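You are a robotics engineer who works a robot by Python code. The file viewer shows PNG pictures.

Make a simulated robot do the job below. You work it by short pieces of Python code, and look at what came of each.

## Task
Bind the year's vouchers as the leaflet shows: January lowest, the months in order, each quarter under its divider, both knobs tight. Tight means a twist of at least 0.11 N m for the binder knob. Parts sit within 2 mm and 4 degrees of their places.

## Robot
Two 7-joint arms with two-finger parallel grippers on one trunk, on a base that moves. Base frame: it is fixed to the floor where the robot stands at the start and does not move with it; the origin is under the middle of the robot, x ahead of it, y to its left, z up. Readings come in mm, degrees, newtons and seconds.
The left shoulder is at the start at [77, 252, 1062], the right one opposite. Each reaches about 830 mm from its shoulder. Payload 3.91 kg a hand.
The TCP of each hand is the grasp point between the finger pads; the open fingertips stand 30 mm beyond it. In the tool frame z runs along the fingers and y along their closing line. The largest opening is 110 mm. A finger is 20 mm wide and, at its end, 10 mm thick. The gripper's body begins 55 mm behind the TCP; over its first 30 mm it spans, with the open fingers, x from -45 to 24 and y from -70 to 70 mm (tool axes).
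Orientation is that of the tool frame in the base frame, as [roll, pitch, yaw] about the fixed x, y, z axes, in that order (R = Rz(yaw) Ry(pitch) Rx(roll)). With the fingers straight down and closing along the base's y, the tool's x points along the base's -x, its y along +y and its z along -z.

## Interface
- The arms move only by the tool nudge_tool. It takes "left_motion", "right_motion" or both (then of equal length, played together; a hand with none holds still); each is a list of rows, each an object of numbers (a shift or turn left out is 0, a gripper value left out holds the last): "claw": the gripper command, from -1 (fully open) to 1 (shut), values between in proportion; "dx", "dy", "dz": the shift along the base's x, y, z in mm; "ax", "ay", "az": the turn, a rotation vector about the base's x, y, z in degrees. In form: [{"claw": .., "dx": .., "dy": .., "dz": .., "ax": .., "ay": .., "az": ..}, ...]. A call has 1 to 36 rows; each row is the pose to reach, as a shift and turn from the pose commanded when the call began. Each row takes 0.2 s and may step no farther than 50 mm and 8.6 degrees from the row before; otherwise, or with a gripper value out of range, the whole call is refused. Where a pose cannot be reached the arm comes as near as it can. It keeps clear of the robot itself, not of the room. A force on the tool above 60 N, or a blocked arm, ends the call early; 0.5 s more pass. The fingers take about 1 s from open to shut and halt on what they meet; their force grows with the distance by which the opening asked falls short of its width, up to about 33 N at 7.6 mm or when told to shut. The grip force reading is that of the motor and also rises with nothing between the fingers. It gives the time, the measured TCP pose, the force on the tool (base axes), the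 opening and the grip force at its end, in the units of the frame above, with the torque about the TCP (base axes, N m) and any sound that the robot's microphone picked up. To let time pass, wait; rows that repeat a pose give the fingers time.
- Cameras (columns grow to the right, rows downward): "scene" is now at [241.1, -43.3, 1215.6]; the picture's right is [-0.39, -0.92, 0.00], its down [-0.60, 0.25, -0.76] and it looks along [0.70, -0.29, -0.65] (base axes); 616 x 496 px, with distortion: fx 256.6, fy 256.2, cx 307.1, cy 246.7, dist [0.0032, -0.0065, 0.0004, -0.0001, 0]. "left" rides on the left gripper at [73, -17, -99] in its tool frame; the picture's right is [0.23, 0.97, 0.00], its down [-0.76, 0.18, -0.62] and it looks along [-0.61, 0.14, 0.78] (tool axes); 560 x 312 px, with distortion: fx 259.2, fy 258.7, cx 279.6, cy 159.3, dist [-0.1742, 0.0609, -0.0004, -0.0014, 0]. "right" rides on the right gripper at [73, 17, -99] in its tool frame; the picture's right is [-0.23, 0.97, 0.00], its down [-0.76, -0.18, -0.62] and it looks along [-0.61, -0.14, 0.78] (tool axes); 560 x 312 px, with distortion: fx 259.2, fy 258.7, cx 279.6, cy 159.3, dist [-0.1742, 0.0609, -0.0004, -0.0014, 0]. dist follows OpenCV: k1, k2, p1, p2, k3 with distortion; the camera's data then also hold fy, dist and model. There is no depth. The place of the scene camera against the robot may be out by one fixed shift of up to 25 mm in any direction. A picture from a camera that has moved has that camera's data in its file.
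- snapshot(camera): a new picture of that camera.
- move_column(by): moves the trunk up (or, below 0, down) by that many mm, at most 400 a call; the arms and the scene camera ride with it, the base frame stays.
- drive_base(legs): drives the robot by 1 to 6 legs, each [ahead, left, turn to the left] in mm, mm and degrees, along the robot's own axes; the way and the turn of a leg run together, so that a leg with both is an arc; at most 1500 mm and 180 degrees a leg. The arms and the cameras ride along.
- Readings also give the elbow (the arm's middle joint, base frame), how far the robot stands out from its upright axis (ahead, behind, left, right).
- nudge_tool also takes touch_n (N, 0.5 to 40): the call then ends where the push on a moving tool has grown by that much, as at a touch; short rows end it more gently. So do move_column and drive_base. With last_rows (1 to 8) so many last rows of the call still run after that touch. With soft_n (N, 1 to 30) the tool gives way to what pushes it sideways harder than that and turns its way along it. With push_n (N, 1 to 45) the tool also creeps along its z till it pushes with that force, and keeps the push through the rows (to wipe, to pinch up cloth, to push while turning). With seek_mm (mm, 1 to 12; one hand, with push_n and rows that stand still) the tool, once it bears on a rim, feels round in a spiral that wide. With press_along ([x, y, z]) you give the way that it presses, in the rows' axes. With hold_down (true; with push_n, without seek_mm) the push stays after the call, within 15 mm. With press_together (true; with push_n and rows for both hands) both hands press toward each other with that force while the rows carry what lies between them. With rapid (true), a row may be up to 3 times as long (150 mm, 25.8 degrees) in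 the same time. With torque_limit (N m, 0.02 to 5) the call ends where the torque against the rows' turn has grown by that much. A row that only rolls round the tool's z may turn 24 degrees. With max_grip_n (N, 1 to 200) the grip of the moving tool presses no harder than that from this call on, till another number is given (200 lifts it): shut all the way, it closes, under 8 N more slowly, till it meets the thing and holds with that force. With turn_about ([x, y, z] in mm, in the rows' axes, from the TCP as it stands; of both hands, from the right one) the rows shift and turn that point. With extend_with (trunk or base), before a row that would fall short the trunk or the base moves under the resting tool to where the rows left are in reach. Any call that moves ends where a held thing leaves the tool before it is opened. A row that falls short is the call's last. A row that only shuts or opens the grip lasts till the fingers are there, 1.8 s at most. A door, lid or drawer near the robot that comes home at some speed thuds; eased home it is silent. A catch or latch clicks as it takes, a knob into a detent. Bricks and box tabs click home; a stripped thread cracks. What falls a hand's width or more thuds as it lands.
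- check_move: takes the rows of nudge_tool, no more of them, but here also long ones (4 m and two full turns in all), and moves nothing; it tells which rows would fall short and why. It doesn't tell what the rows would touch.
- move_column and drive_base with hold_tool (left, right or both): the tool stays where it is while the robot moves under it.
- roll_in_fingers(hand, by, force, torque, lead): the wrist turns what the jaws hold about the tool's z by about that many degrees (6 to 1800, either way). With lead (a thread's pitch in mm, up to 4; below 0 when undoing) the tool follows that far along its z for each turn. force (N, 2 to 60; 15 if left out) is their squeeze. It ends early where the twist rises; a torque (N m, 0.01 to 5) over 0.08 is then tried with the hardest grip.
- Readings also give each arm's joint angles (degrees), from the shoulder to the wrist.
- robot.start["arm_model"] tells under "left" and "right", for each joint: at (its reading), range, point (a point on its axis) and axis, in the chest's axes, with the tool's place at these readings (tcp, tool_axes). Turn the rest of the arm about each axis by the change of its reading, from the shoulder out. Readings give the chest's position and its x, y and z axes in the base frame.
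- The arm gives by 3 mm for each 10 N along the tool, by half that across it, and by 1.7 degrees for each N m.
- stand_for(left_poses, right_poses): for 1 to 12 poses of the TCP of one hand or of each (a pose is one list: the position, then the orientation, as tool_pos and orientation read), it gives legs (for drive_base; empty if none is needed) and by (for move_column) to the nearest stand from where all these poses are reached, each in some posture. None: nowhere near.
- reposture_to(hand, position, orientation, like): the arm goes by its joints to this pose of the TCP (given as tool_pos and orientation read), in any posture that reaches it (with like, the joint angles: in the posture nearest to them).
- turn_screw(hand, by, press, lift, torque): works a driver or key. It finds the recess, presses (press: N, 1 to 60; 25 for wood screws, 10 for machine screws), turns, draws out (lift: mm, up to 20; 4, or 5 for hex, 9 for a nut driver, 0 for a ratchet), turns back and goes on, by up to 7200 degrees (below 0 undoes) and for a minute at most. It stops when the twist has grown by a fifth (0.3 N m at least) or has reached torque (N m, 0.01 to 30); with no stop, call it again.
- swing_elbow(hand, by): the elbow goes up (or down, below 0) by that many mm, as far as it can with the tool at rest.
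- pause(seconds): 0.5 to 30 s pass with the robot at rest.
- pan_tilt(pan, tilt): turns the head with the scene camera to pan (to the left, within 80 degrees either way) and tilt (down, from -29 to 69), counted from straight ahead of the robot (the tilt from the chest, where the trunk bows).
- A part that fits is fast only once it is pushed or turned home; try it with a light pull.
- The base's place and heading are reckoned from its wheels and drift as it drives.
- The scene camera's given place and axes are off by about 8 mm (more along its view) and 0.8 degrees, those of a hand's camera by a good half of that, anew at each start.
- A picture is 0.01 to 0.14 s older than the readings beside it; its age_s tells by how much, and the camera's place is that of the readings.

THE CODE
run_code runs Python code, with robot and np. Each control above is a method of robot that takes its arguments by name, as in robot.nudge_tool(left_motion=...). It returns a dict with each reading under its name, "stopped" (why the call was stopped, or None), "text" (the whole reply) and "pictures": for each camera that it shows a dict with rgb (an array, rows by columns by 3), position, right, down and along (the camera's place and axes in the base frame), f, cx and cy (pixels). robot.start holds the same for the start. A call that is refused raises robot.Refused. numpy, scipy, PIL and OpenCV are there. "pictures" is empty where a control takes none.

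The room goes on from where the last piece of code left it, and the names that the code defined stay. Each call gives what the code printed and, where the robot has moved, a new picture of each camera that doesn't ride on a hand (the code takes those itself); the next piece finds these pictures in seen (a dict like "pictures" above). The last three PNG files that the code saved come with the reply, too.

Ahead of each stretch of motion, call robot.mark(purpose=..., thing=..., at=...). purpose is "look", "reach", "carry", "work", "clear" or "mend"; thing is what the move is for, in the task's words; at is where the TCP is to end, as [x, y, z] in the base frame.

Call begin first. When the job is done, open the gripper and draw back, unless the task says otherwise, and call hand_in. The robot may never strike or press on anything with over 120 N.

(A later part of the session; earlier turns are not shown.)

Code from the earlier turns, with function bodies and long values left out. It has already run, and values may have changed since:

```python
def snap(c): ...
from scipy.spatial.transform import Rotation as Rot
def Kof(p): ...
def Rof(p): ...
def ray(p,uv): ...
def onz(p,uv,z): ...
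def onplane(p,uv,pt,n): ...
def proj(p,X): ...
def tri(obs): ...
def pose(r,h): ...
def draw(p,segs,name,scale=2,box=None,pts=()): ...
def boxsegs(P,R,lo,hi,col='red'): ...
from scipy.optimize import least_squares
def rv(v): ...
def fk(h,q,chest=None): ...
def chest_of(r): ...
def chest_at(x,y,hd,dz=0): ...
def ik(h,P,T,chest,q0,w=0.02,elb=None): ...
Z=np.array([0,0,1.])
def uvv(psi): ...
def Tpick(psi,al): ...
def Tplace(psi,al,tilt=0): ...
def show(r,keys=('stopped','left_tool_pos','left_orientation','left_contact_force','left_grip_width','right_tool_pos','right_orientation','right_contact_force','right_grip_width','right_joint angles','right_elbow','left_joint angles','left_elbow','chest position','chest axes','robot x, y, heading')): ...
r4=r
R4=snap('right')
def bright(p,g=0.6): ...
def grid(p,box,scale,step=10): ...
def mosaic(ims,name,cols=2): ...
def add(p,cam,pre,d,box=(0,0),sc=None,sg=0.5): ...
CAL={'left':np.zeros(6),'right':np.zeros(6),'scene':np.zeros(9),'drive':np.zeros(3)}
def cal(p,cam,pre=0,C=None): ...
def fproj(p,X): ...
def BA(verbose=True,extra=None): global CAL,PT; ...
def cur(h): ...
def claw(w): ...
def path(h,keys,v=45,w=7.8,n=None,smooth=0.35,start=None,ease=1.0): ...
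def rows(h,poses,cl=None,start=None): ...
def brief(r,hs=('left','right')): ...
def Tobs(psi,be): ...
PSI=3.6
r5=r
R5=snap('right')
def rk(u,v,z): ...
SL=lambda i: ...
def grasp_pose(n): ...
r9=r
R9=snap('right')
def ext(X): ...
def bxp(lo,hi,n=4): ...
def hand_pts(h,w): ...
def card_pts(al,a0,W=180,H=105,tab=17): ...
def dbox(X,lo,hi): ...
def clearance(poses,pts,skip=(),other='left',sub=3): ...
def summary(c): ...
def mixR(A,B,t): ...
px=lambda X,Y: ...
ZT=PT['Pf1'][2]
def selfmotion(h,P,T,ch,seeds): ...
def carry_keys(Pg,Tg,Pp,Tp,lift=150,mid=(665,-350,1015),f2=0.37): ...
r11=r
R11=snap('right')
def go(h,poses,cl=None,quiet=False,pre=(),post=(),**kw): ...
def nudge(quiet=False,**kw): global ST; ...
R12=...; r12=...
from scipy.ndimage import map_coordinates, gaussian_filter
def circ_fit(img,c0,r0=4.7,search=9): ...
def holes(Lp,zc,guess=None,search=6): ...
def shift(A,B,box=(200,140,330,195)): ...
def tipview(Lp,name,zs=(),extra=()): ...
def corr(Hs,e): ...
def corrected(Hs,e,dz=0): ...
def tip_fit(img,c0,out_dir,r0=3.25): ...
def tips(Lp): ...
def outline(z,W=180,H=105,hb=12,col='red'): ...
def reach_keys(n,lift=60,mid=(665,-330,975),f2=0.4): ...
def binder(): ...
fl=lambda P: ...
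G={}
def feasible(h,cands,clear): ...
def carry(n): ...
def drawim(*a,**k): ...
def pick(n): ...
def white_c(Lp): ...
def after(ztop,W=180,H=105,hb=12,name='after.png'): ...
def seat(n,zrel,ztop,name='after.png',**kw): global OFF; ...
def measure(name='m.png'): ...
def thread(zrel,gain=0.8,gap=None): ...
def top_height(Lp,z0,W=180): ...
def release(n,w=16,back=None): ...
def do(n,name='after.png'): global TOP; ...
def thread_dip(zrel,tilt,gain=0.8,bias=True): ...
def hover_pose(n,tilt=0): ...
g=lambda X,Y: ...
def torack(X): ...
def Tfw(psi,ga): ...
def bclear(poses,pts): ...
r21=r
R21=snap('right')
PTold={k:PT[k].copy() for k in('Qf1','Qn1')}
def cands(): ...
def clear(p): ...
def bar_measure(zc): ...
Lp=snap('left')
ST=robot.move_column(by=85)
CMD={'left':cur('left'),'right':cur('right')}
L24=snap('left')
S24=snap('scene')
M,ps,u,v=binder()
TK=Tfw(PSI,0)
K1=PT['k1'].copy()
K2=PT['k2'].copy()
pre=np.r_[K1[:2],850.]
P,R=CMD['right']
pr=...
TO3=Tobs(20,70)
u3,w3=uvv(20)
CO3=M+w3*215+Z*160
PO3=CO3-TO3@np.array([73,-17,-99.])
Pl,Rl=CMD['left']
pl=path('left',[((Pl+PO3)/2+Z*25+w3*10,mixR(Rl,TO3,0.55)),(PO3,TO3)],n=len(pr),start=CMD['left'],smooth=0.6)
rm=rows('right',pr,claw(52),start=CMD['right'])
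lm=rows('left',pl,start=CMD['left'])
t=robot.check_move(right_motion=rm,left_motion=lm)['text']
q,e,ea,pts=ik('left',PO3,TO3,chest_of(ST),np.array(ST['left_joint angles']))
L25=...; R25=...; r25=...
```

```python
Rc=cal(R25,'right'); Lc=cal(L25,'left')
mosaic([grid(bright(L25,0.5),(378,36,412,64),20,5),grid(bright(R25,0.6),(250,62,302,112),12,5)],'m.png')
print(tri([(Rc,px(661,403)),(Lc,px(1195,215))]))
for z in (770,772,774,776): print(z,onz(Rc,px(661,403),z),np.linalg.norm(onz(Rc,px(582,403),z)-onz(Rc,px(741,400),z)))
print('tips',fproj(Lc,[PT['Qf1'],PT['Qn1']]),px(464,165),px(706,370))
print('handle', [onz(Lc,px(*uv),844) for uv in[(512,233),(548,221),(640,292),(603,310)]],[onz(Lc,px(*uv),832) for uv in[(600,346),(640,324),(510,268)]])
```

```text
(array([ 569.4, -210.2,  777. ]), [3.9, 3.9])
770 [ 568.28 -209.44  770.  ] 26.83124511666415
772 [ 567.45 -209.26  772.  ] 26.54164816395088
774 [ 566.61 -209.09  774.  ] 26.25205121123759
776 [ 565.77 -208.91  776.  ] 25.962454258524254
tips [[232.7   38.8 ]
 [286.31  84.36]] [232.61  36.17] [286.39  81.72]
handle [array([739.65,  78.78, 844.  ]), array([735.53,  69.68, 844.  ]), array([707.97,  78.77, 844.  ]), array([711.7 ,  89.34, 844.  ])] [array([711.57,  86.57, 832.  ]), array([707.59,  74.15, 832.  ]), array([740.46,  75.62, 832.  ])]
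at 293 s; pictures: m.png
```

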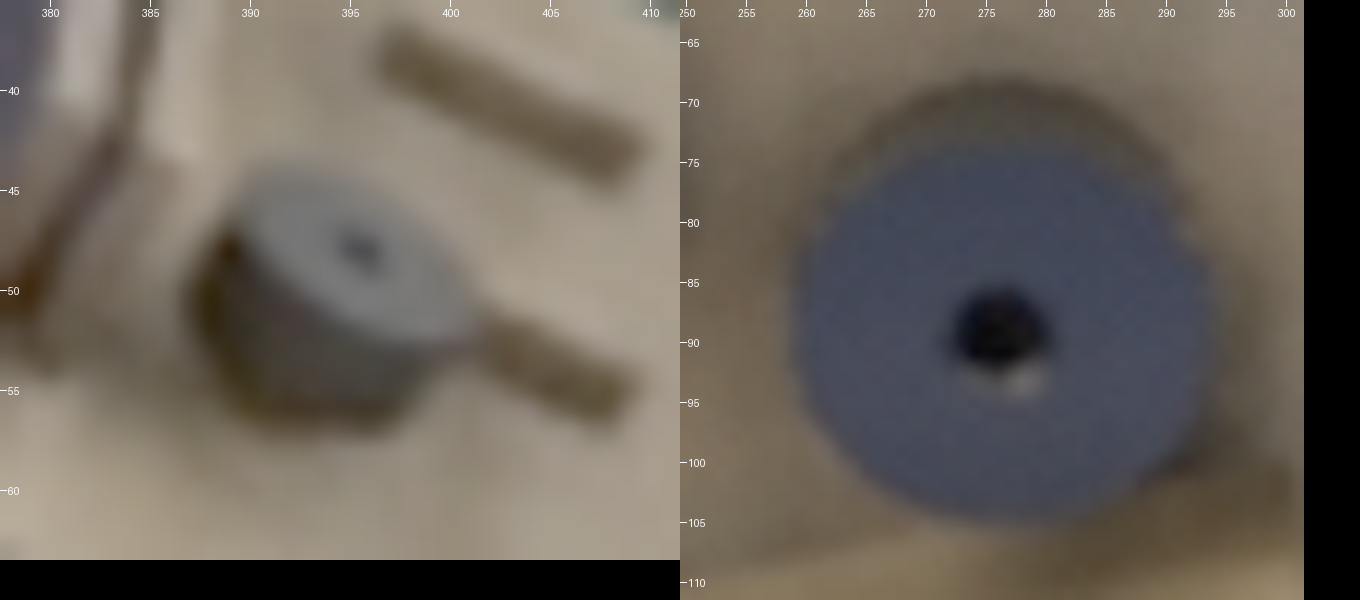

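```python
cs=[];rs_=[]
for rr,p in[(r4,R4),(r5,R5),(r9,R9),(r11,R11),(r12,R12),(r21,R21),(r25,R25)]:
    P,R=pose(rr,'right'); c=R.T@(p['position']-P); cs.append(c); rs_.append(R.T@Rof(p)); print(c,Rot.from_matrix(rs_[-1]@rs_[0].T).as_rotvec(degrees=True))
CT=dict(R25); CT['position']=np.median(cs,0); Rm=Rot.from_matrix(rs_).mean().as_matrix(); CT['right'],CT['down'],CT['along']=Rm.T
CTc=cal(CT,'right')
mosaic([grid(bright(R25,0.7),(205,108,250,153),12,5),grid(bright(R25,0.7),(305,88,350,133),12,5),grid(bright(R4,0.7),(160,118,205,163),12,5),grid(bright(R4,0.7),(355,80,400,125),12,5)],'m.png')
for w in(51.7,110): print(fproj(CTc,[[10,-w/2,30],[-10,-w/2,30],[10,w/2,30],[-10,w/2,30]]))
```

```text
[ 73.34  16.48 -99.67] [0. 0. 0.]
[ 73.79  18.92 -99.23] [-0.02 -0.09  0.16]
[ 75.17  16.92 -99.18] [-0.12  0.01  0.33]
[ 72.34  18.55 -99.61] [-0.04  0.1   0.12]
[ 72.76  16.07 -99.  ] [-0.04  0.04  0.22]
[ 74.12  14.94 -99.16] [0.01 0.03 0.2 ]
[ 74.18  16.21 -97.47] [-0.01  0.07  0.13]
[[228.72 118.43]
 [239.49 145.15]
 [315.53 100.03]
 [320.54 129.34]]
[[184.8  128.52]
 [197.94 153.54]
 [366.7   90.14]
 [368.07 120.42]]
at 293 s; pictures: m.png
```

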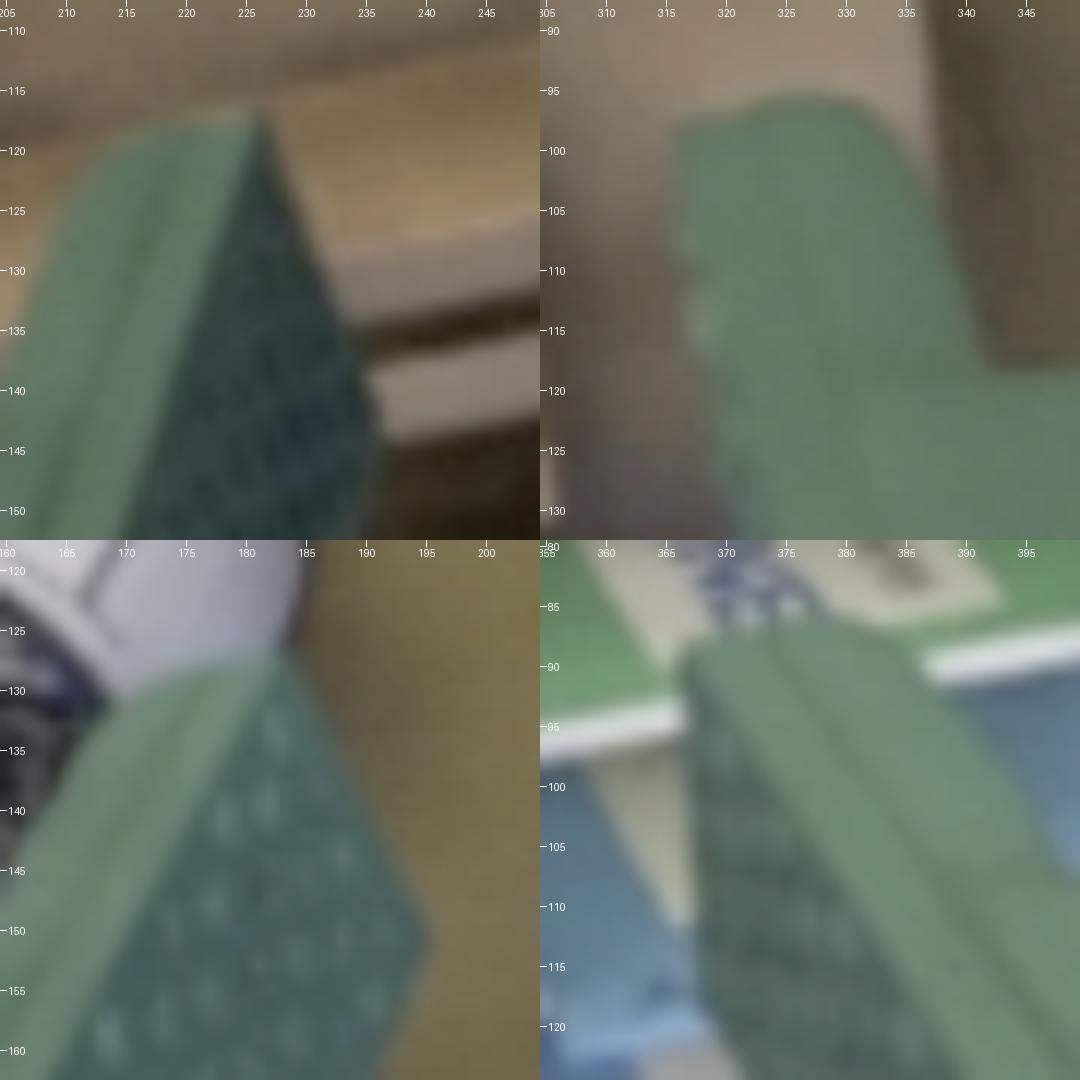

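```python
CTn=cal(CT,'right',0,{'right':CAL['right']+np.array([0.8,1.15,0,0,0,0])})
def toolpose_from_cam(p):
    R=Rof(p)@Rm.T; return p['position']-R@CT['position'],R
Pt,Rt=toolpose_from_cam(R25); print(Pt)
k=onz(CTn,(276.2,89.2),Pt[2]-773.5); print('knob in tool',k,Pt+Rt@k)
d=Rt@np.array([k[0],k[1],k[2]-23.0])
P,R=CMD['right']; PK=P+d; print(PK)
r=go('right',path('right',[(np.r_[PK[:2],PK[2]+25],R),(PK,R)],v=18,start=CMD['right']),cl=claw(40))
R26=snap('right'); Pt,Rt=toolpose_from_cam(R26); print(Pt)
def ring(c,rad,col='red',n=24):
    a=np.linspace(0,2*np.pi,n+1); X=np.c_[c[0]+rad*np.cos(a),c[1]+rad*np.sin(a),np.full(n+1,c[2])]; return [(X[i],X[i+1],col) for i in range(n)]
def toolview(p,segs,name,box=(200,80,350,190),sc=8):
    q=dict(CTn); q['rgb']=bright(p,0.65)['rgb']; draw(q,segs,name,sc,box)
toolview(R26,ring((0,0,23),13)+ring((0,0,23),3),'r.png')
```

```text
[ 568.45 -209.4   851.64]
knob in tool [-0.02  0.74 78.14] [ 568.23 -208.71  773.5 ]
[ 567.84 -209.11  794.86]
right t 294.2 stop None P [ 567.1 -208.2  796.8] err [-0.74  0.91  1.94] [0.09 0.11 0.1 ] F [0.6, -0.9, -0.2] M [-0.01, -0.01, 0.01] w 39.8 
   q [29.8, 50.3, -59.0, 121.5, 41.1, -85.9, 60.4] elb [417.2, -473.5, 1032.3]
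[ 567.58 -207.12  798.27]
at 294 s; pictures: scene, r.png
```

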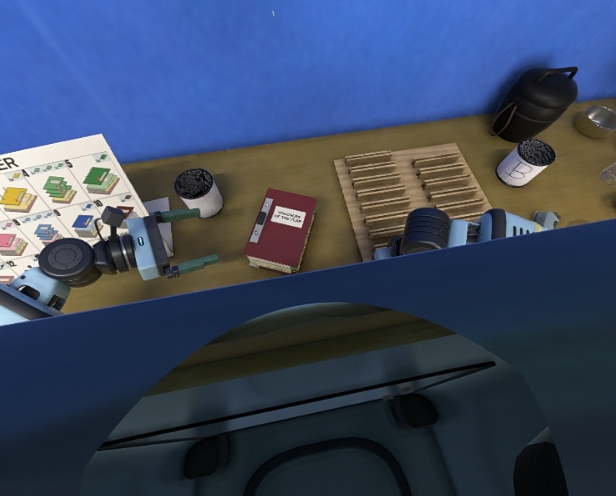

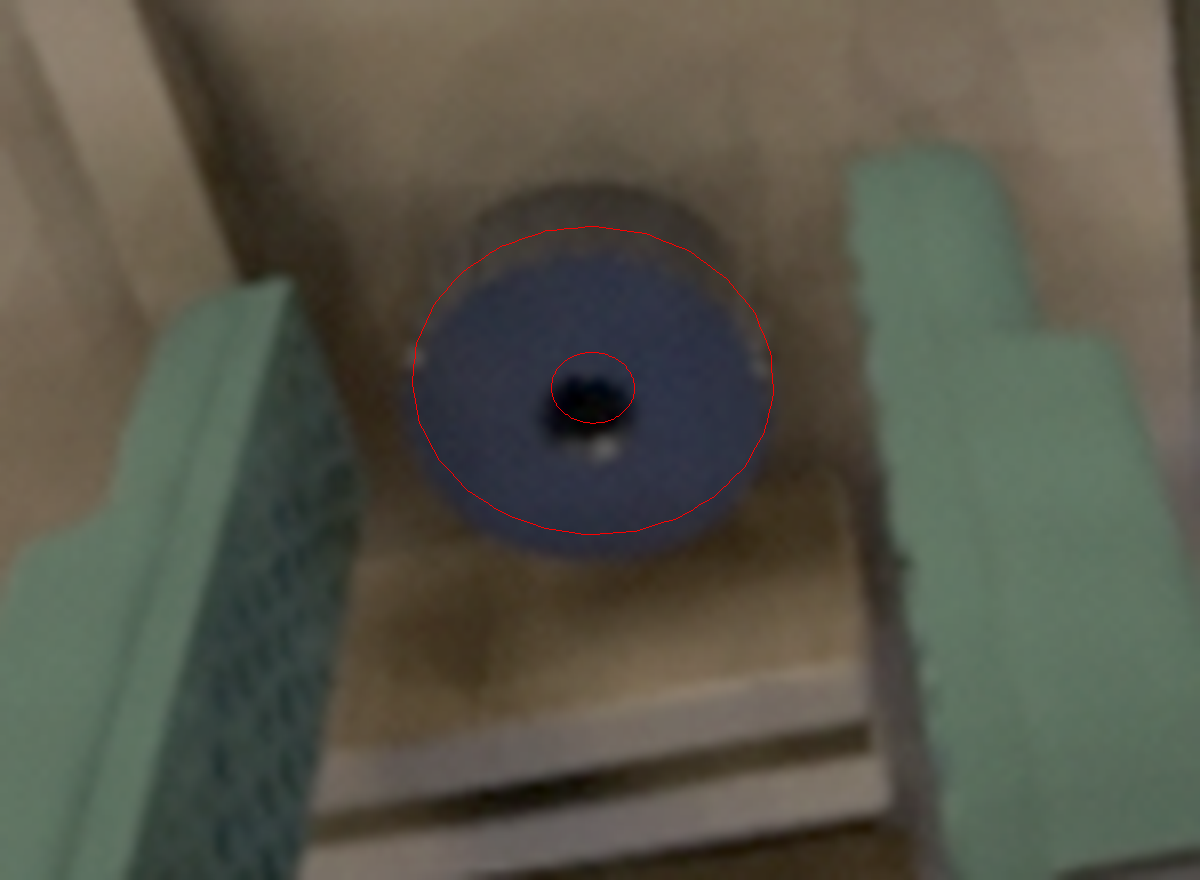

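```python
def rim_pts(p,c0,r0,angs=None):
    I=p['rgb'].astype(float); B=gaussian_filter(I[...,2]-I[...,0],0.5); E=[]
    for a in (np.linspace(0,2*np.pi,48,endpoint=False) if angs is None else angs):
        rs=np.arange(r0*0.6,r0*1.3,0.1); xs=c0[0]+rs*np.cos(a); ys=c0[1]+rs*np.sin(a)*0.88
        pr=map_coordinates(B,[ys,xs],order=1); lv=(pr[:20].mean()+pr[-20:].mean())/2
        if abs(pr[:20].mean()-pr[-20:].mean())<6: continue
        k=np.argmax(pr<lv); E.append((xs[k],ys[k]))
    return np.array(E)
def circ3(cam,E,z):
    X=np.array([onz(cam,e,z) for e in E]); s=least_squares(lambda x:np.hypot(X[:,0]-x[0],X[:,1]-x[1])-x[2],[*X[:,:2].mean(0),13],loss='soft_l1',f_scale=0.2); return s.x,np.std(s.fun)
E25=rim_pts(R25,(276.2,89),17.5); E26=rim_pts(R26,(273.2,130.5),23)
P25,R25t=toolpose_from_cam(R25); P26,R26t=toolpose_from_cam(R26)
for z in(772,774,776,778,780):
    a,sa=circ3(CTn,E25,P25[2]-z); b,sb=circ3(CTn,E26,P26[2]-z)
    print(z,a,(P25+R25t@[a[0],a[1],P25[2]-z]),b,(P26+R26t@[b[0],b[1],P26[2]-z]),round(sa,2),round(sb,2))
Lp=snap('left'); grid(bright(Lp,0.55),(372,15,425,68),16,5).save('l.png')
```

```text
772 [-1.11  0.54 13.29] [ 569.33 -208.84  772.  ] [-4.26 -1.48 13.54] [ 571.84 -208.3   771.99] 0.23 0.15
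774 [-0.28  0.77 13.15] [ 568.49 -208.66  774.  ] [-3.04 -1.12 13.34] [ 570.6  -208.02  773.99] 0.22 0.15
776 [ 0.56  1.   13.  ] [ 567.64 -208.48  776.  ] [-1.81 -0.76 13.13] [ 569.37 -207.74  775.99] 0.22 0.15
778 [ 1.39  1.24 12.86] [ 566.8 -208.3  778. ] [-0.59 -0.4  12.92] [ 568.13 -207.46  778.  ] 0.22 0.15
780 [ 2.23  1.47 12.71] [ 565.96 -208.12  780.01] [ 0.64 -0.04 12.71] [ 566.89 -207.19  780.  ] 0.22 0.14
at 294 s; pictures: l.png
```

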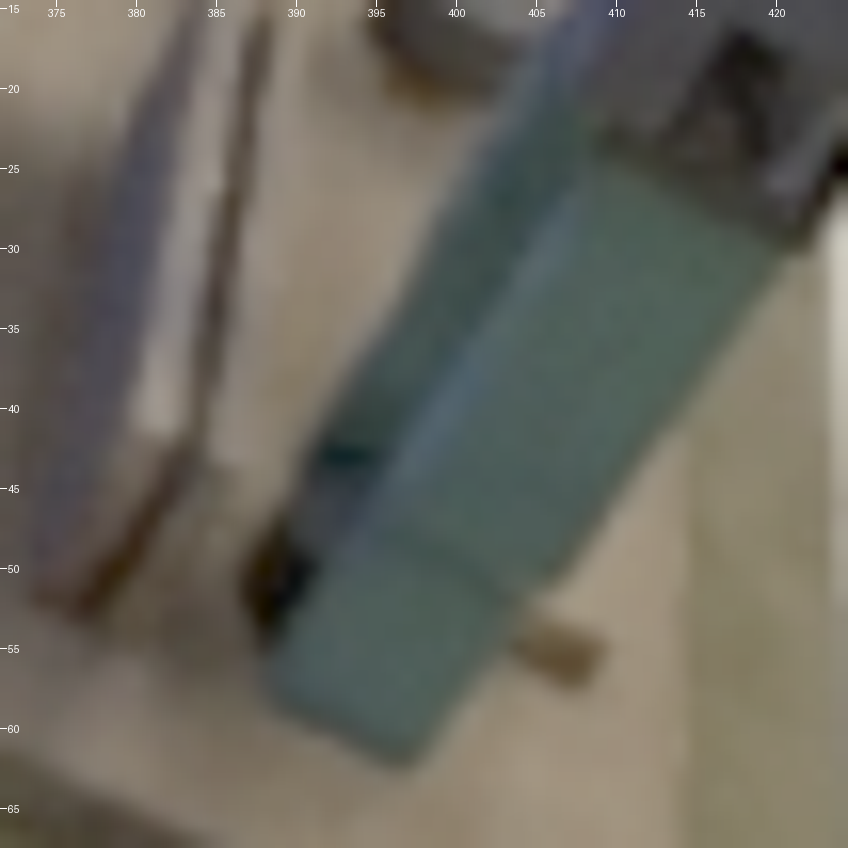

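```python
P,R=CMD['right']; P=P+[1.1,-0.4,1.8]
r=go('right',[(P,R),(P,R)],cl=[claw(34),1])
R27=snap('right'); E=rim_pts(R27,(274,127),23,np.radians(np.r_[np.linspace(35,145,14),np.linspace(215,325,14)]))
for z in (21,22,23,24,25): print(z,circ3(CTn,E,z))
toolview(R27,ring((0,0,23),13)+ring((0,0,23),3),'r.png')
```

```text
right t 294.9 stop None P [ 569.2 -208.6  797.9] err [0.26 0.91 1.24] [0.09 0.11 0.1 ] F [0.8, 0.0, 0.3] M [0.02, 0.01, 0.01] w 24.6 
   q [29.9, 50.5, -58.8, 121.6, 41.3, -86.0, 60.3] elb [420.0, -474.8, 1031.6]
21 (array([ 0.74,  0.26, 12.84]), np.float64(0.2619201989976927))
22 (array([ 0.14,  0.09, 12.94]), np.float64(0.2640651687247002))
23 (array([-0.46, -0.08, 13.05]), np.float64(0.26621077158933126))
24 (array([-1.06, -0.26, 13.15]), np.float64(0.2683570516938572))
25 (array([-1.66, -0.43, 13.25]), np.float64(0.27050398915751755))
at 295 s; pictures: scene, r.png
```

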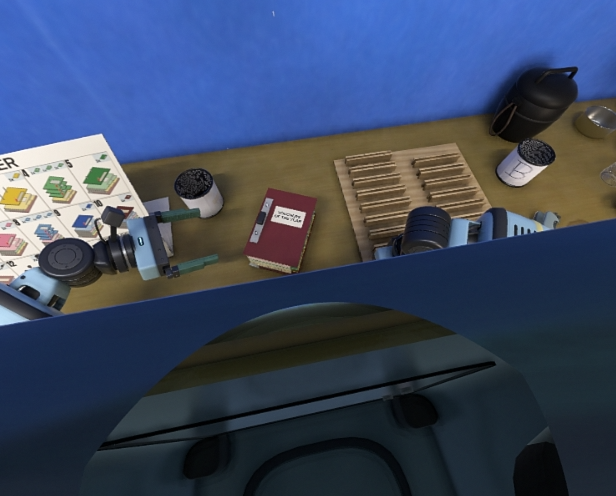

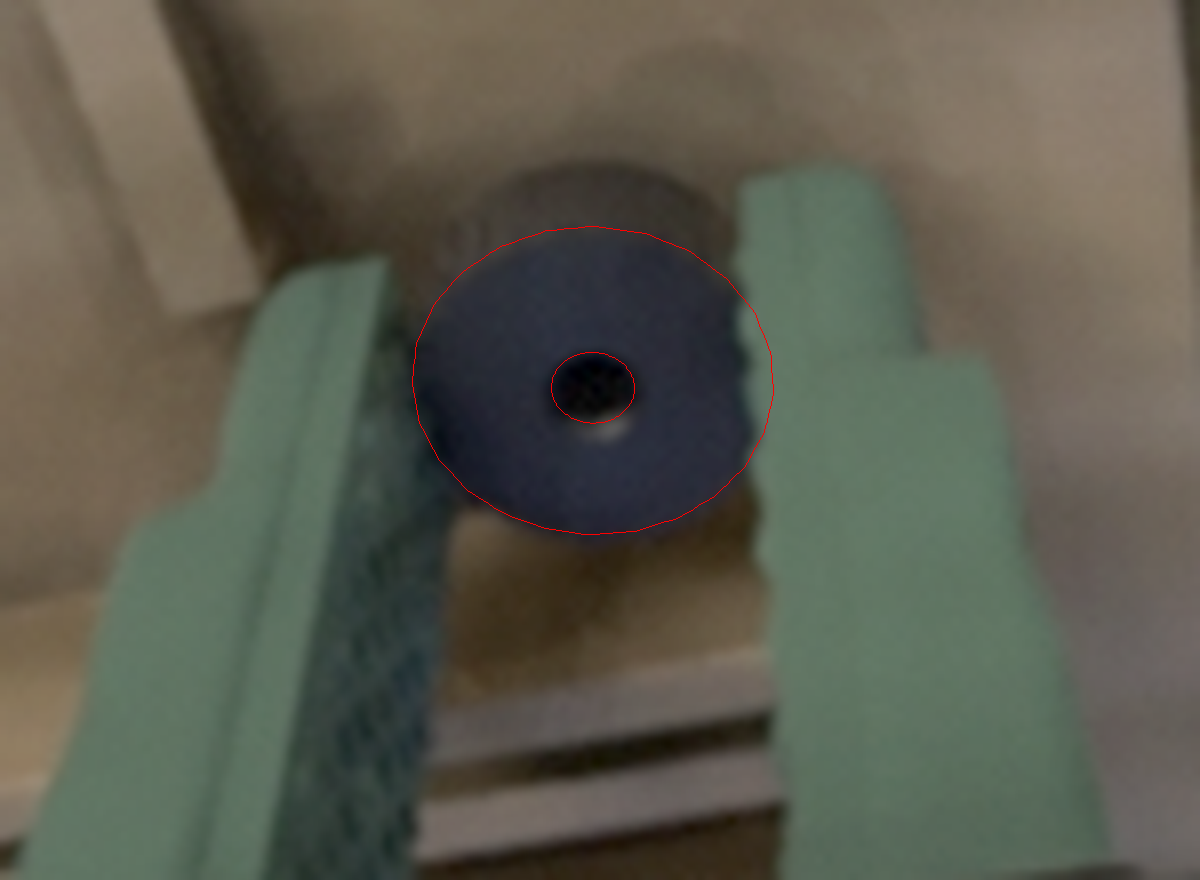

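```python
TKp=Tfw(20,0); POSTf=PTold['Qf1']; POSTn=PTold['Qn1']
def carry_knob(post,what):
    P,R=CMD['right']; Ph=np.r_[post[:2],914.]
    pc=path('right',[(P+Z*55,R),(np.r_[(P[:2]*0.45+Ph[:2]*0.55),925],mixR(R,TKp,0.6)),(Ph+Z*8,TKp),(Ph,TKp)],start=CMD['right'],smooth=0.5)
    kp=np.r_[hand_pts('right',26),bxp((-13,-13,23),(13,13,43),3)]
    print(len(pc),bclear(pc,kp),summary(clearance(pc,kp)))
    t=robot.check_move(right_motion=rows('right',pc,start=CMD['right']))['text']; print(t); assert t.startswith('every') and bclear(pc,kp)>20
    robot.mark(purpose='carry',thing=what,at=fl(np.r_[post[:2],884]))
    return go('right',pc)
r=carry_knob(POSTf,'first binder knob'); print(r['text'])
R28=snap('right'); L28=snap('left')
segs=ring((0,0,22.6),13)+ring((0,0,70.7),2.5,'lime')
toolview(R28,segs,'r.png',(215,60,345,160),9); grid(bright(L28,0.7),(195,0,305,100),9,5).save('l.png')
```

```text
10 41 {'rack': (999, 0), 'table': (20, 0), 'post': (28, 9), 'other': (109, 9)}
every row is in reach
right t 297.4 stop None P [758.6  65.4 916.6] err [ 0.1  -0.58  2.6 ] [ 0.03 -0.09  0.1 ] F [-0.4, -1.1, -0.5] M [0.0, 0.01, 0.0] w 24.6 
   q [72.4, 1.8, -71.3, 70.2, 57.2, -95.1, 45.5] elb [611.7, -203.7, 1095.9]
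time: 297.4
left_tool_pos: [655.9, 212.7, 899.8]
left_orientation: [-180.0, -69.9, -70.0]
left_contact_force: [0.4, 0.4, 0.5]
left_moment: [-0.01, 0.01, 0.0]
left_grip_width: 109.8
left_grasp_force: 0.0
left_joint angles: [21.1, 52.2, -37.3, 105.2, 116.5, -38.8, 100.7]
left_elbow: [330.1, 518.7, 1036.9]
right_tool_pos: [758.6, 65.4, 916.6]
right_orientation: [180.0, 0.1, -159.9]
right_contact_force: [-0.4, -1.1, -0.5]
right_moment: [0.0, 0.01, 0.0]
right_grip_width: 24.6
right_grasp_force: 33.2
right_joint angles: [72.4, 1.8, -71.3, 70.2, 57.2, -95.1, 45.5]
right_elbow: [611.7, -203.7, 1095.9]
right joints allow a turn about the tool's z of: [150.0, -220.0]
trunk travel left (down, up): [-499.0, 15.0]
robot x, y, heading: [276.6, 6.1, 3.7]
stands out: [531.0, 280.0, 585.0, 316.0]
chest position: [278.0, 9.2, 1249.4]
chest axes: [[0.9801, 0.062, -0.1885], [-0.0631, 0.998, 0.0002], [0.1881, 0.0117, 0.9821]]
head pan, tilt: [-10.0, 66.1]
at 297 s; pictures: scene, r.png, l.png
```

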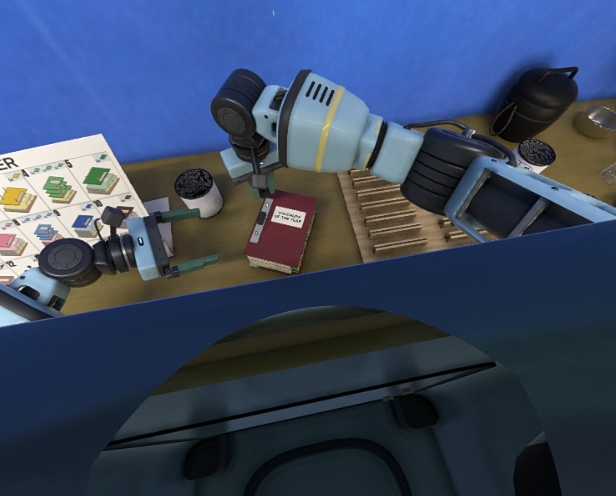

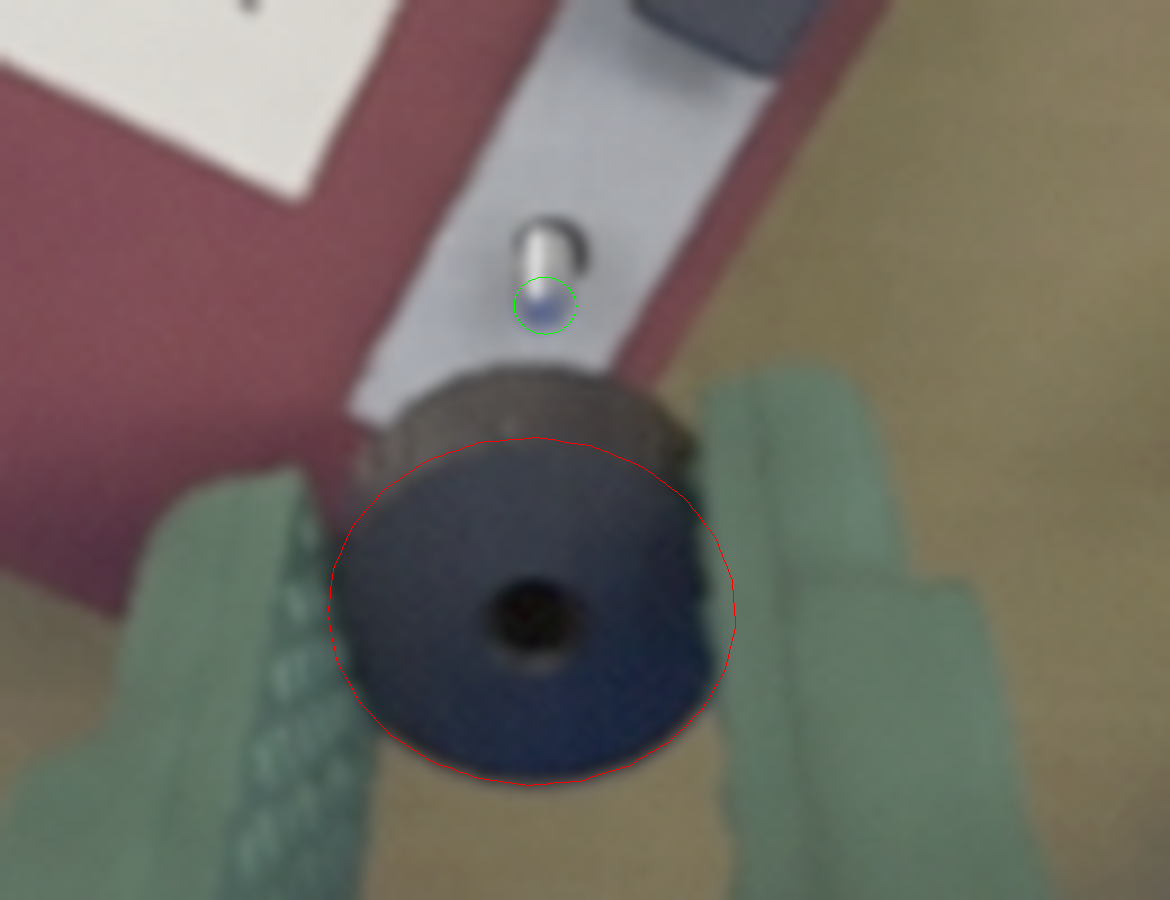

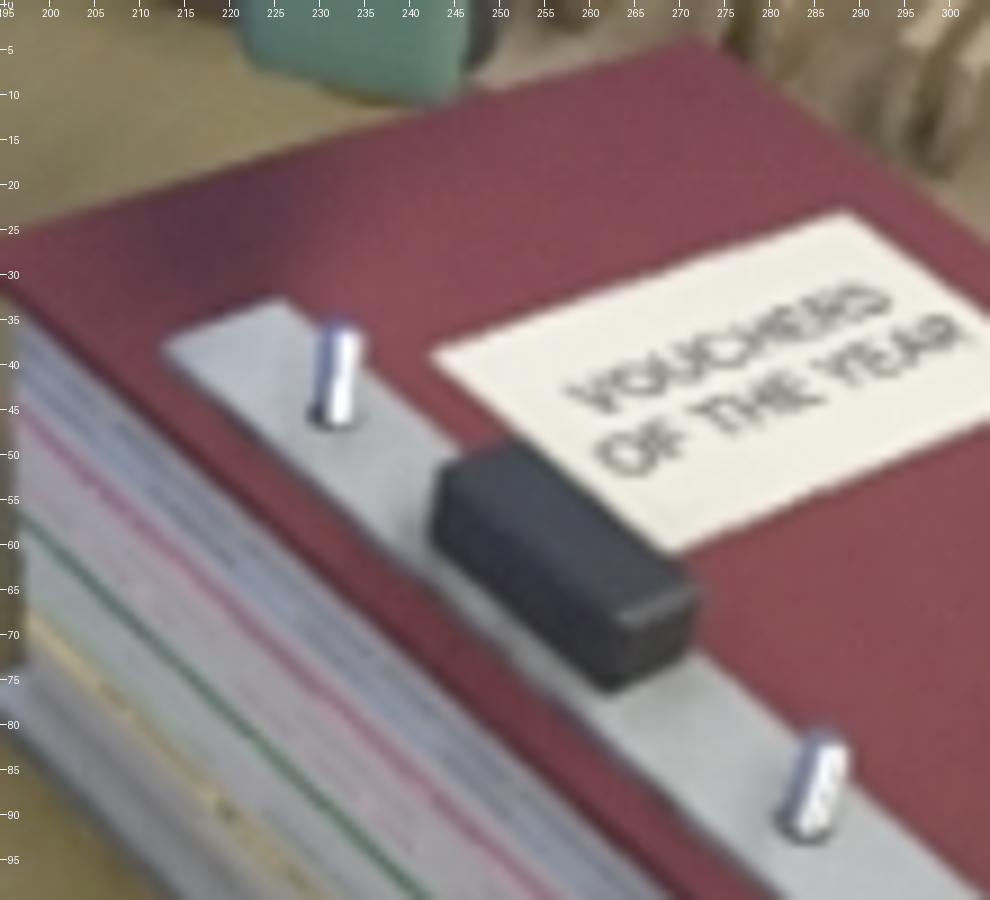

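```python
Pt,Rt=toolpose_from_cam(R28); print(Pt)
tp=onz(CTn,np.array([542,308])/9-.5+[215,60],Pt[2]-ZT); print('tip in tool',tp)
d=Rt@np.array([tp[0]+0.3,tp[1],0]); P,R=CMD['right']; P1=P+d-Z*(tp[2]-42.6-3); print(d,P1)
r=go('right',path('right',[(P1,R)],v=12,start=CMD['right']))
R29=snap('right'); L29=snap('left'); print(toolpose_from_cam(R29)[0])
grid(bright(L29,0.6),(205,5,265,60),16,5).save('l.png')
```

```text
[757.84  66.71 917.9 ]
tip in tool [-1.79 -0.77 74.56]
[ 1.66 -0.22  0.  ] [760.16  65.76 885.04]
right t 298.4 stop None P [760.   66.2 886.6] err [-0.16  0.44  1.56] [0.  0.  0.1] F [-0.7, -0.6, 0.4] M [-0.01, 0.01, -0.06] w 24.6 
   q [70.2, 1.1, -72.3, 66.8, 55.4, -91.7, 43.8] elb [603.1, -201.7, 1084.2]
[760.09  66.16 887.98]
at 298 s; pictures: scene, l.png
```

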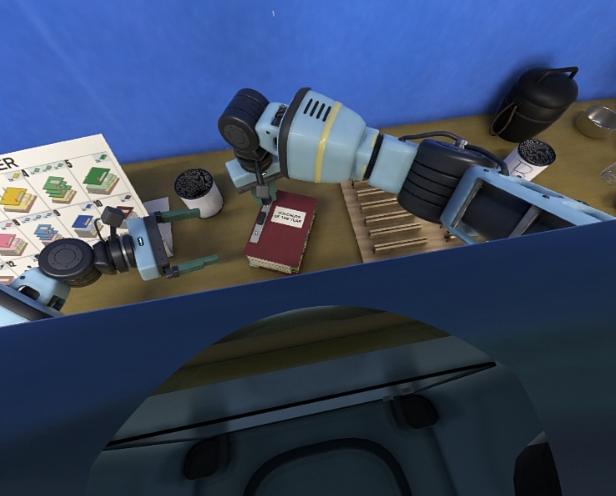

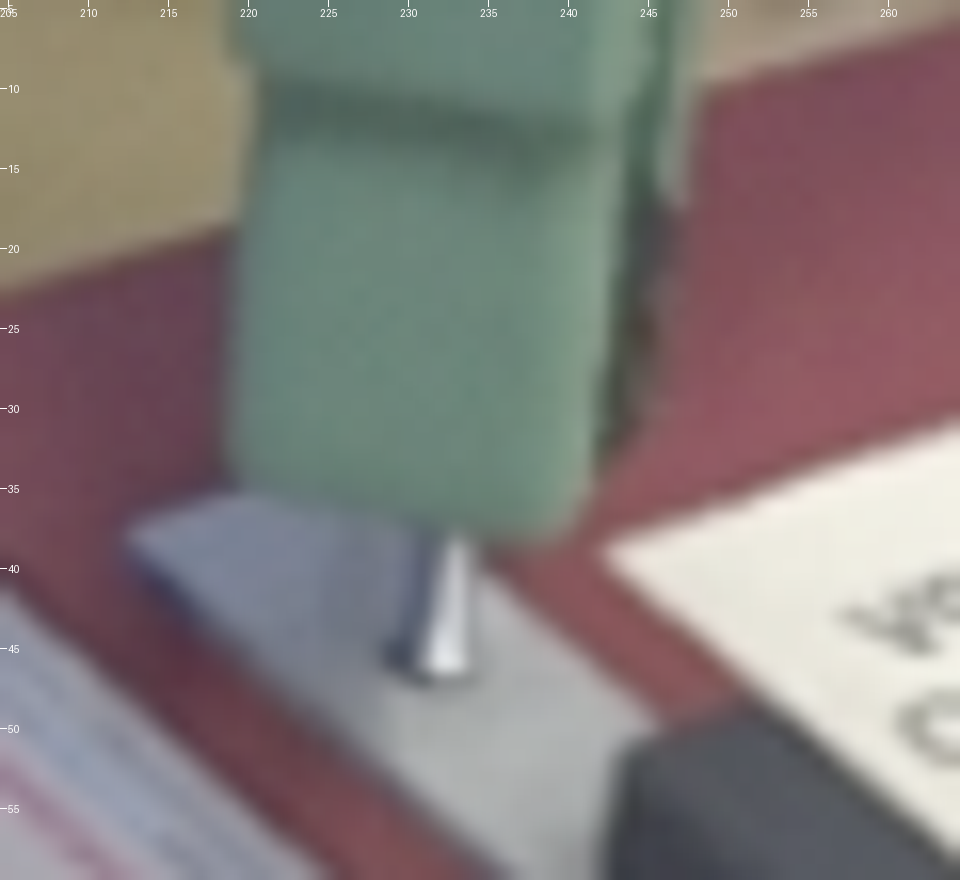

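```python
robot.mark(purpose='work',thing='first binder knob',at=fl(np.r_[POSTf[:2],883]))
r=nudge(right_motion=[{'dx':0},{'dx':0},{'dx':0}],push_n=7,seek_mm=2.5)
R30=snap('right'); L30=snap('left'); print(toolpose_from_cam(R30)[0])
grid(bright(L30,0.6),(205,5,265,60),12,5).save('l.png'); toolview(R30,ring((0,0,22.6),13),'r.png',(215,60,345,160),7)
```

```text
t 306.1 stopped stopped in row 3 (right hand): it sank and bears again, or is held from two sides; the commanded pose is now the measured one {}
right [759.3, 66.3, 877.1] [179.8, 0.9, -159.6] F [-0.2, 3.4, -1.4] M [0.06, -0.04, -0.01] w 24.6 gf 33.2 
  q [69.0, 1.3, -72.1, 67.1, 53.9, -90.5, 43.5] elb [597.3, -202.4, 1078.4]
NOTE ['the right tool went since the first touch: [-0.3, -0.2, -0.2]', 'stopped in row 3 (right hand): it sank and bears again, or is held from two sides; the commanded pose is now the measured one']
[758.98  65.9  877.51]
at 306 s; pictures: scene, l.png, r.png
```

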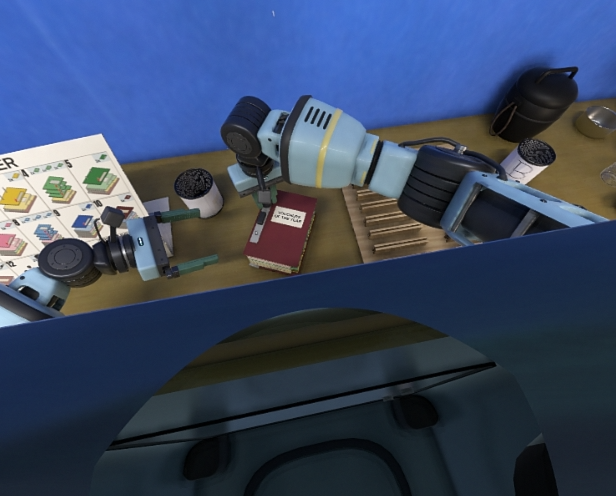

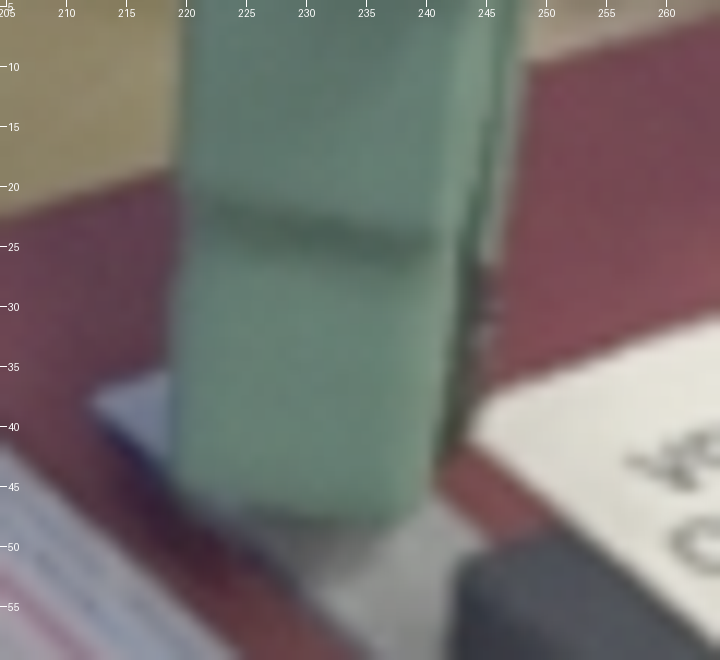

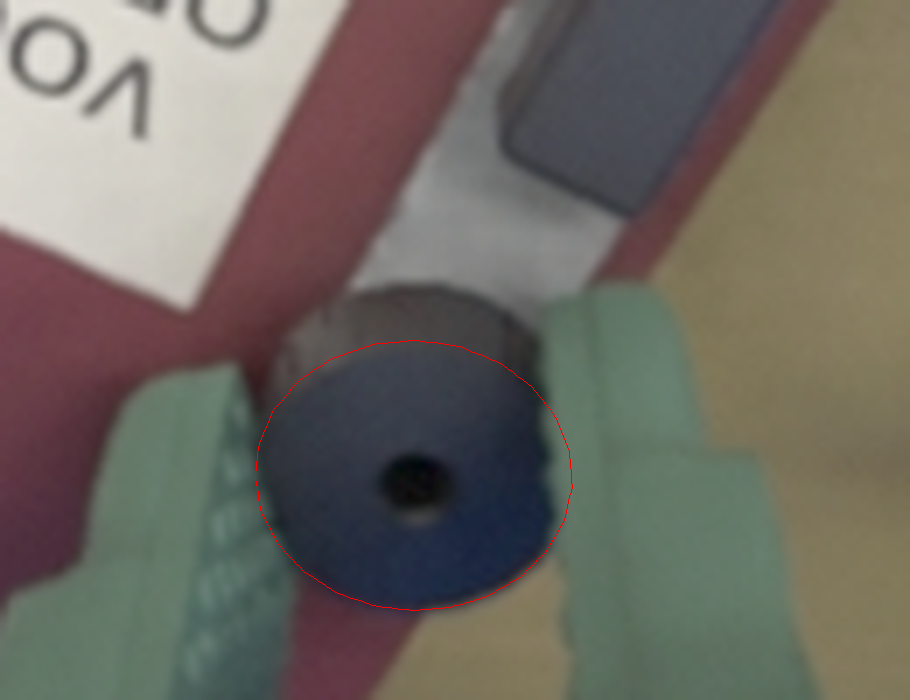

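```python
CMD['right']=cur('right'); P,R=CMD['right']
yaw=np.degrees(np.arctan2(R[1,1],R[0,1]))-90; Rv=Tfw(yaw,0); P2=P+R[:,2]*32-Rv[:,2]*32+[0,0.4,0]; print(yaw,P2-P)
r=go('right',[(P2,Rv)])
robot.mark(purpose='work',thing='first binder knob',at=fl(P2-Z*2))
r=robot.roll_in_fingers(hand='right',by=720,force=15,torque=0.16,lead=0.8); ST=r; print(r['text'])
R31=snap('right'); L31=snap('left'); print(toolpose_from_cam(R31)[0])
grid(bright(L31,0.6),(195,5,285,75),10,5).save('l.png'); toolview(R31,ring((0,0,22.6),13),'r.png',(215,60,345,160),7)
```

```text
20.40314147621855 [0.43 0.68 0.  ]
right t 306.5 stop None P [759.6  66.4 877.1] err [-0.13 -0.58 -0.  ] [ 0.16 -0.15 -0.  ] F [-0.7, 2.0, -1.3] M [0.12, 0.01, 0.04] w 24.6 
   q [69.2, 0.9, -72.1, 66.1, 54.3, -90.8, 43.0] elb [599.8, -198.4, 1076.9]
time: 360.4
left_tool_pos: [655.9, 212.8, 899.7]
left_orientation: [-180.0, -69.9, -69.9]
left_contact_force: [-0.5, -0.8, 0.1]
left_mean force: [-0.07, 0.01, 0.04]
left_moment: [-0.02, 0.0, 0.01]
left_grip_width: 109.8
left_grasp_force: 0.2
left_joint angles: [21.0, 52.1, -37.3, 105.1, 116.5, -38.8, 100.6]
left_elbow: [328.4, 519.6, 1034.3]
right_tool_pos: [760.6, 65.8, 877.9]
right_orientation: [179.9, 0.0, -163.4]
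right_contact_force: [-0.1, 0.1, -0.5]
right_mean force: [0.06, -0.09, 0.09]
right_moment: [0.02, -0.02, 0.0]
right_grip_width: 59.0
right_grasp_force: 0.0
right_joint angles: [62.6, -2.2, -60.3, 65.6, 42.6, -96.6, 41.3]
right_elbow: [578.6, -185.3, 1055.0]
trunk travel left (down, up): [-499.0, 15.0]
robot x, y, heading: [276.6, 6.1, 3.7]
stands out: [534.0, 280.0, 584.0, 316.0]
chest position: [277.7, 9.5, 1249.8]
chest axes: [[0.9804, 0.0621, -0.1868], [-0.0632, 0.998, 0.0], [0.1864, 0.0118, 0.9824]]
head pan, tilt: [-10.0, 66.1]
fingers rolled: 720.0
strokes: 6
[759.99  66.47 877.82]
at 360 s; pictures: scene, l.png, r.png
```

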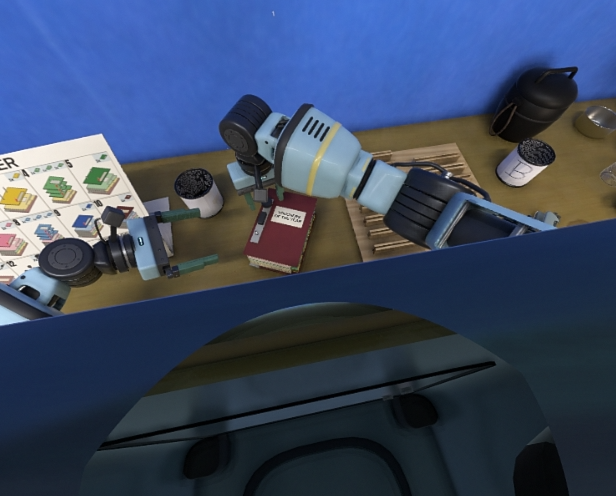

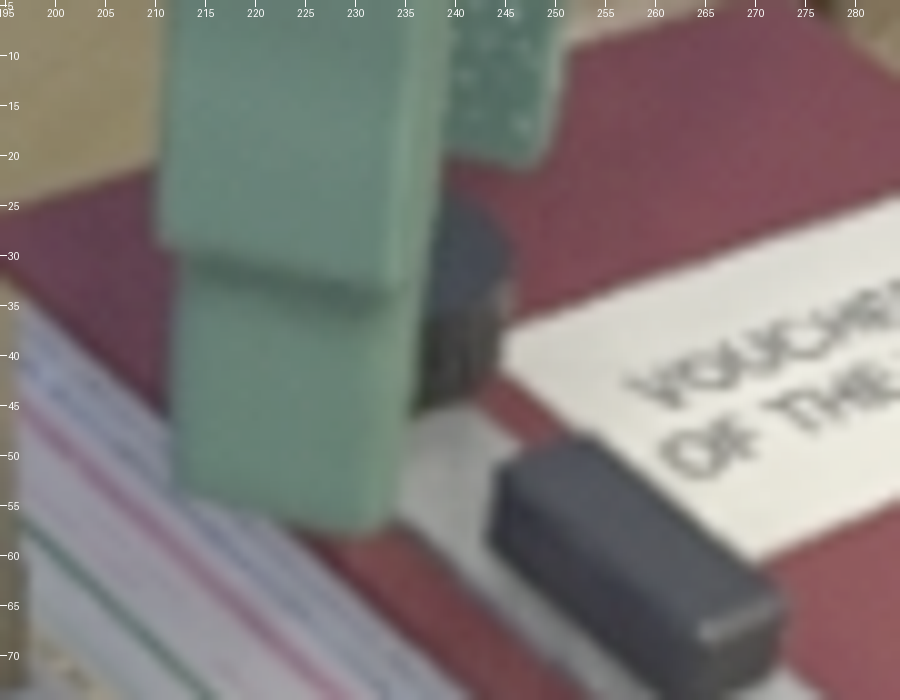

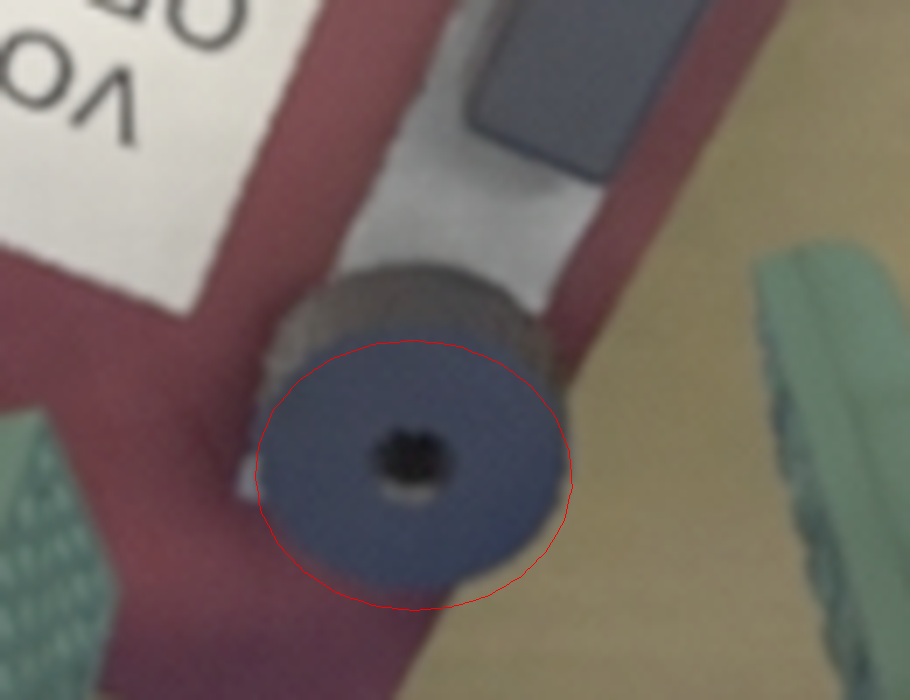

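```python
def knob_state(p,c=(273.7,125.5)):
    E=rim_pts(p,c,22.5); best=min(((abs(circ3(CTn,E,z)[0][2]-13.0),z) for z in np.arange(19,30,0.25)))
    x,s=circ3(CTn,E,best[1]); Pt,Rt=toolpose_from_cam(p); return best[1],x,Pt+Rt@[x[0],x[1],best[1]]
print(knob_state(R31))
CMD['right']=cur('right')
robot.mark(purpose='work',thing='first binder knob',at=fl(cur('right')[0]-Z*1))
r=robot.roll_in_fingers(hand='right',by=1080,force=15,torque=0.16,lead=0.5); ST=r; print('\n'.join(l for l in r['text'].split('\n') if not l.startswith(('left','chest','head','trunk','stands','robot'))))
R32=snap('right'); L32=snap('left'); print(toolpose_from_cam(R32)[0])
grid(bright(L32,0.6),(195,5,285,75),10,5).save('l.png'); toolview(R32,ring((0,0,22.6),13),'r.png',(215,60,345,160),7)
```

```text
(np.float64(24.0), array([ 0.94, -0.06, 13.01]), array([759.1 ,  66.28, 853.82]))
time: 420.7
right_tool_pos: [760.1, 65.5, 877.4]
right_orientation: [179.8, 0.1, -137.7]
right_contact_force: [-0.5, 0.2, -0.5]
right_mean force: [-0.19, -0.07, 0.06]
right_moment: [0.02, -0.01, 0.01]
right_grip_width: 39.9
right_grasp_force: 0.0
right_joint angles: [73.1, 1.8, -78.6, 65.8, 60.6, -87.3, 23.1]
right_elbow: [610.0, -204.3, 1094.7]
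fingers rolled: 721.0
strokes: 7
stopped: the twist at the wrist rose to the torque asked for
[760.14  66.09 876.72]
at 421 s; pictures: scene, l.png, r.png
```

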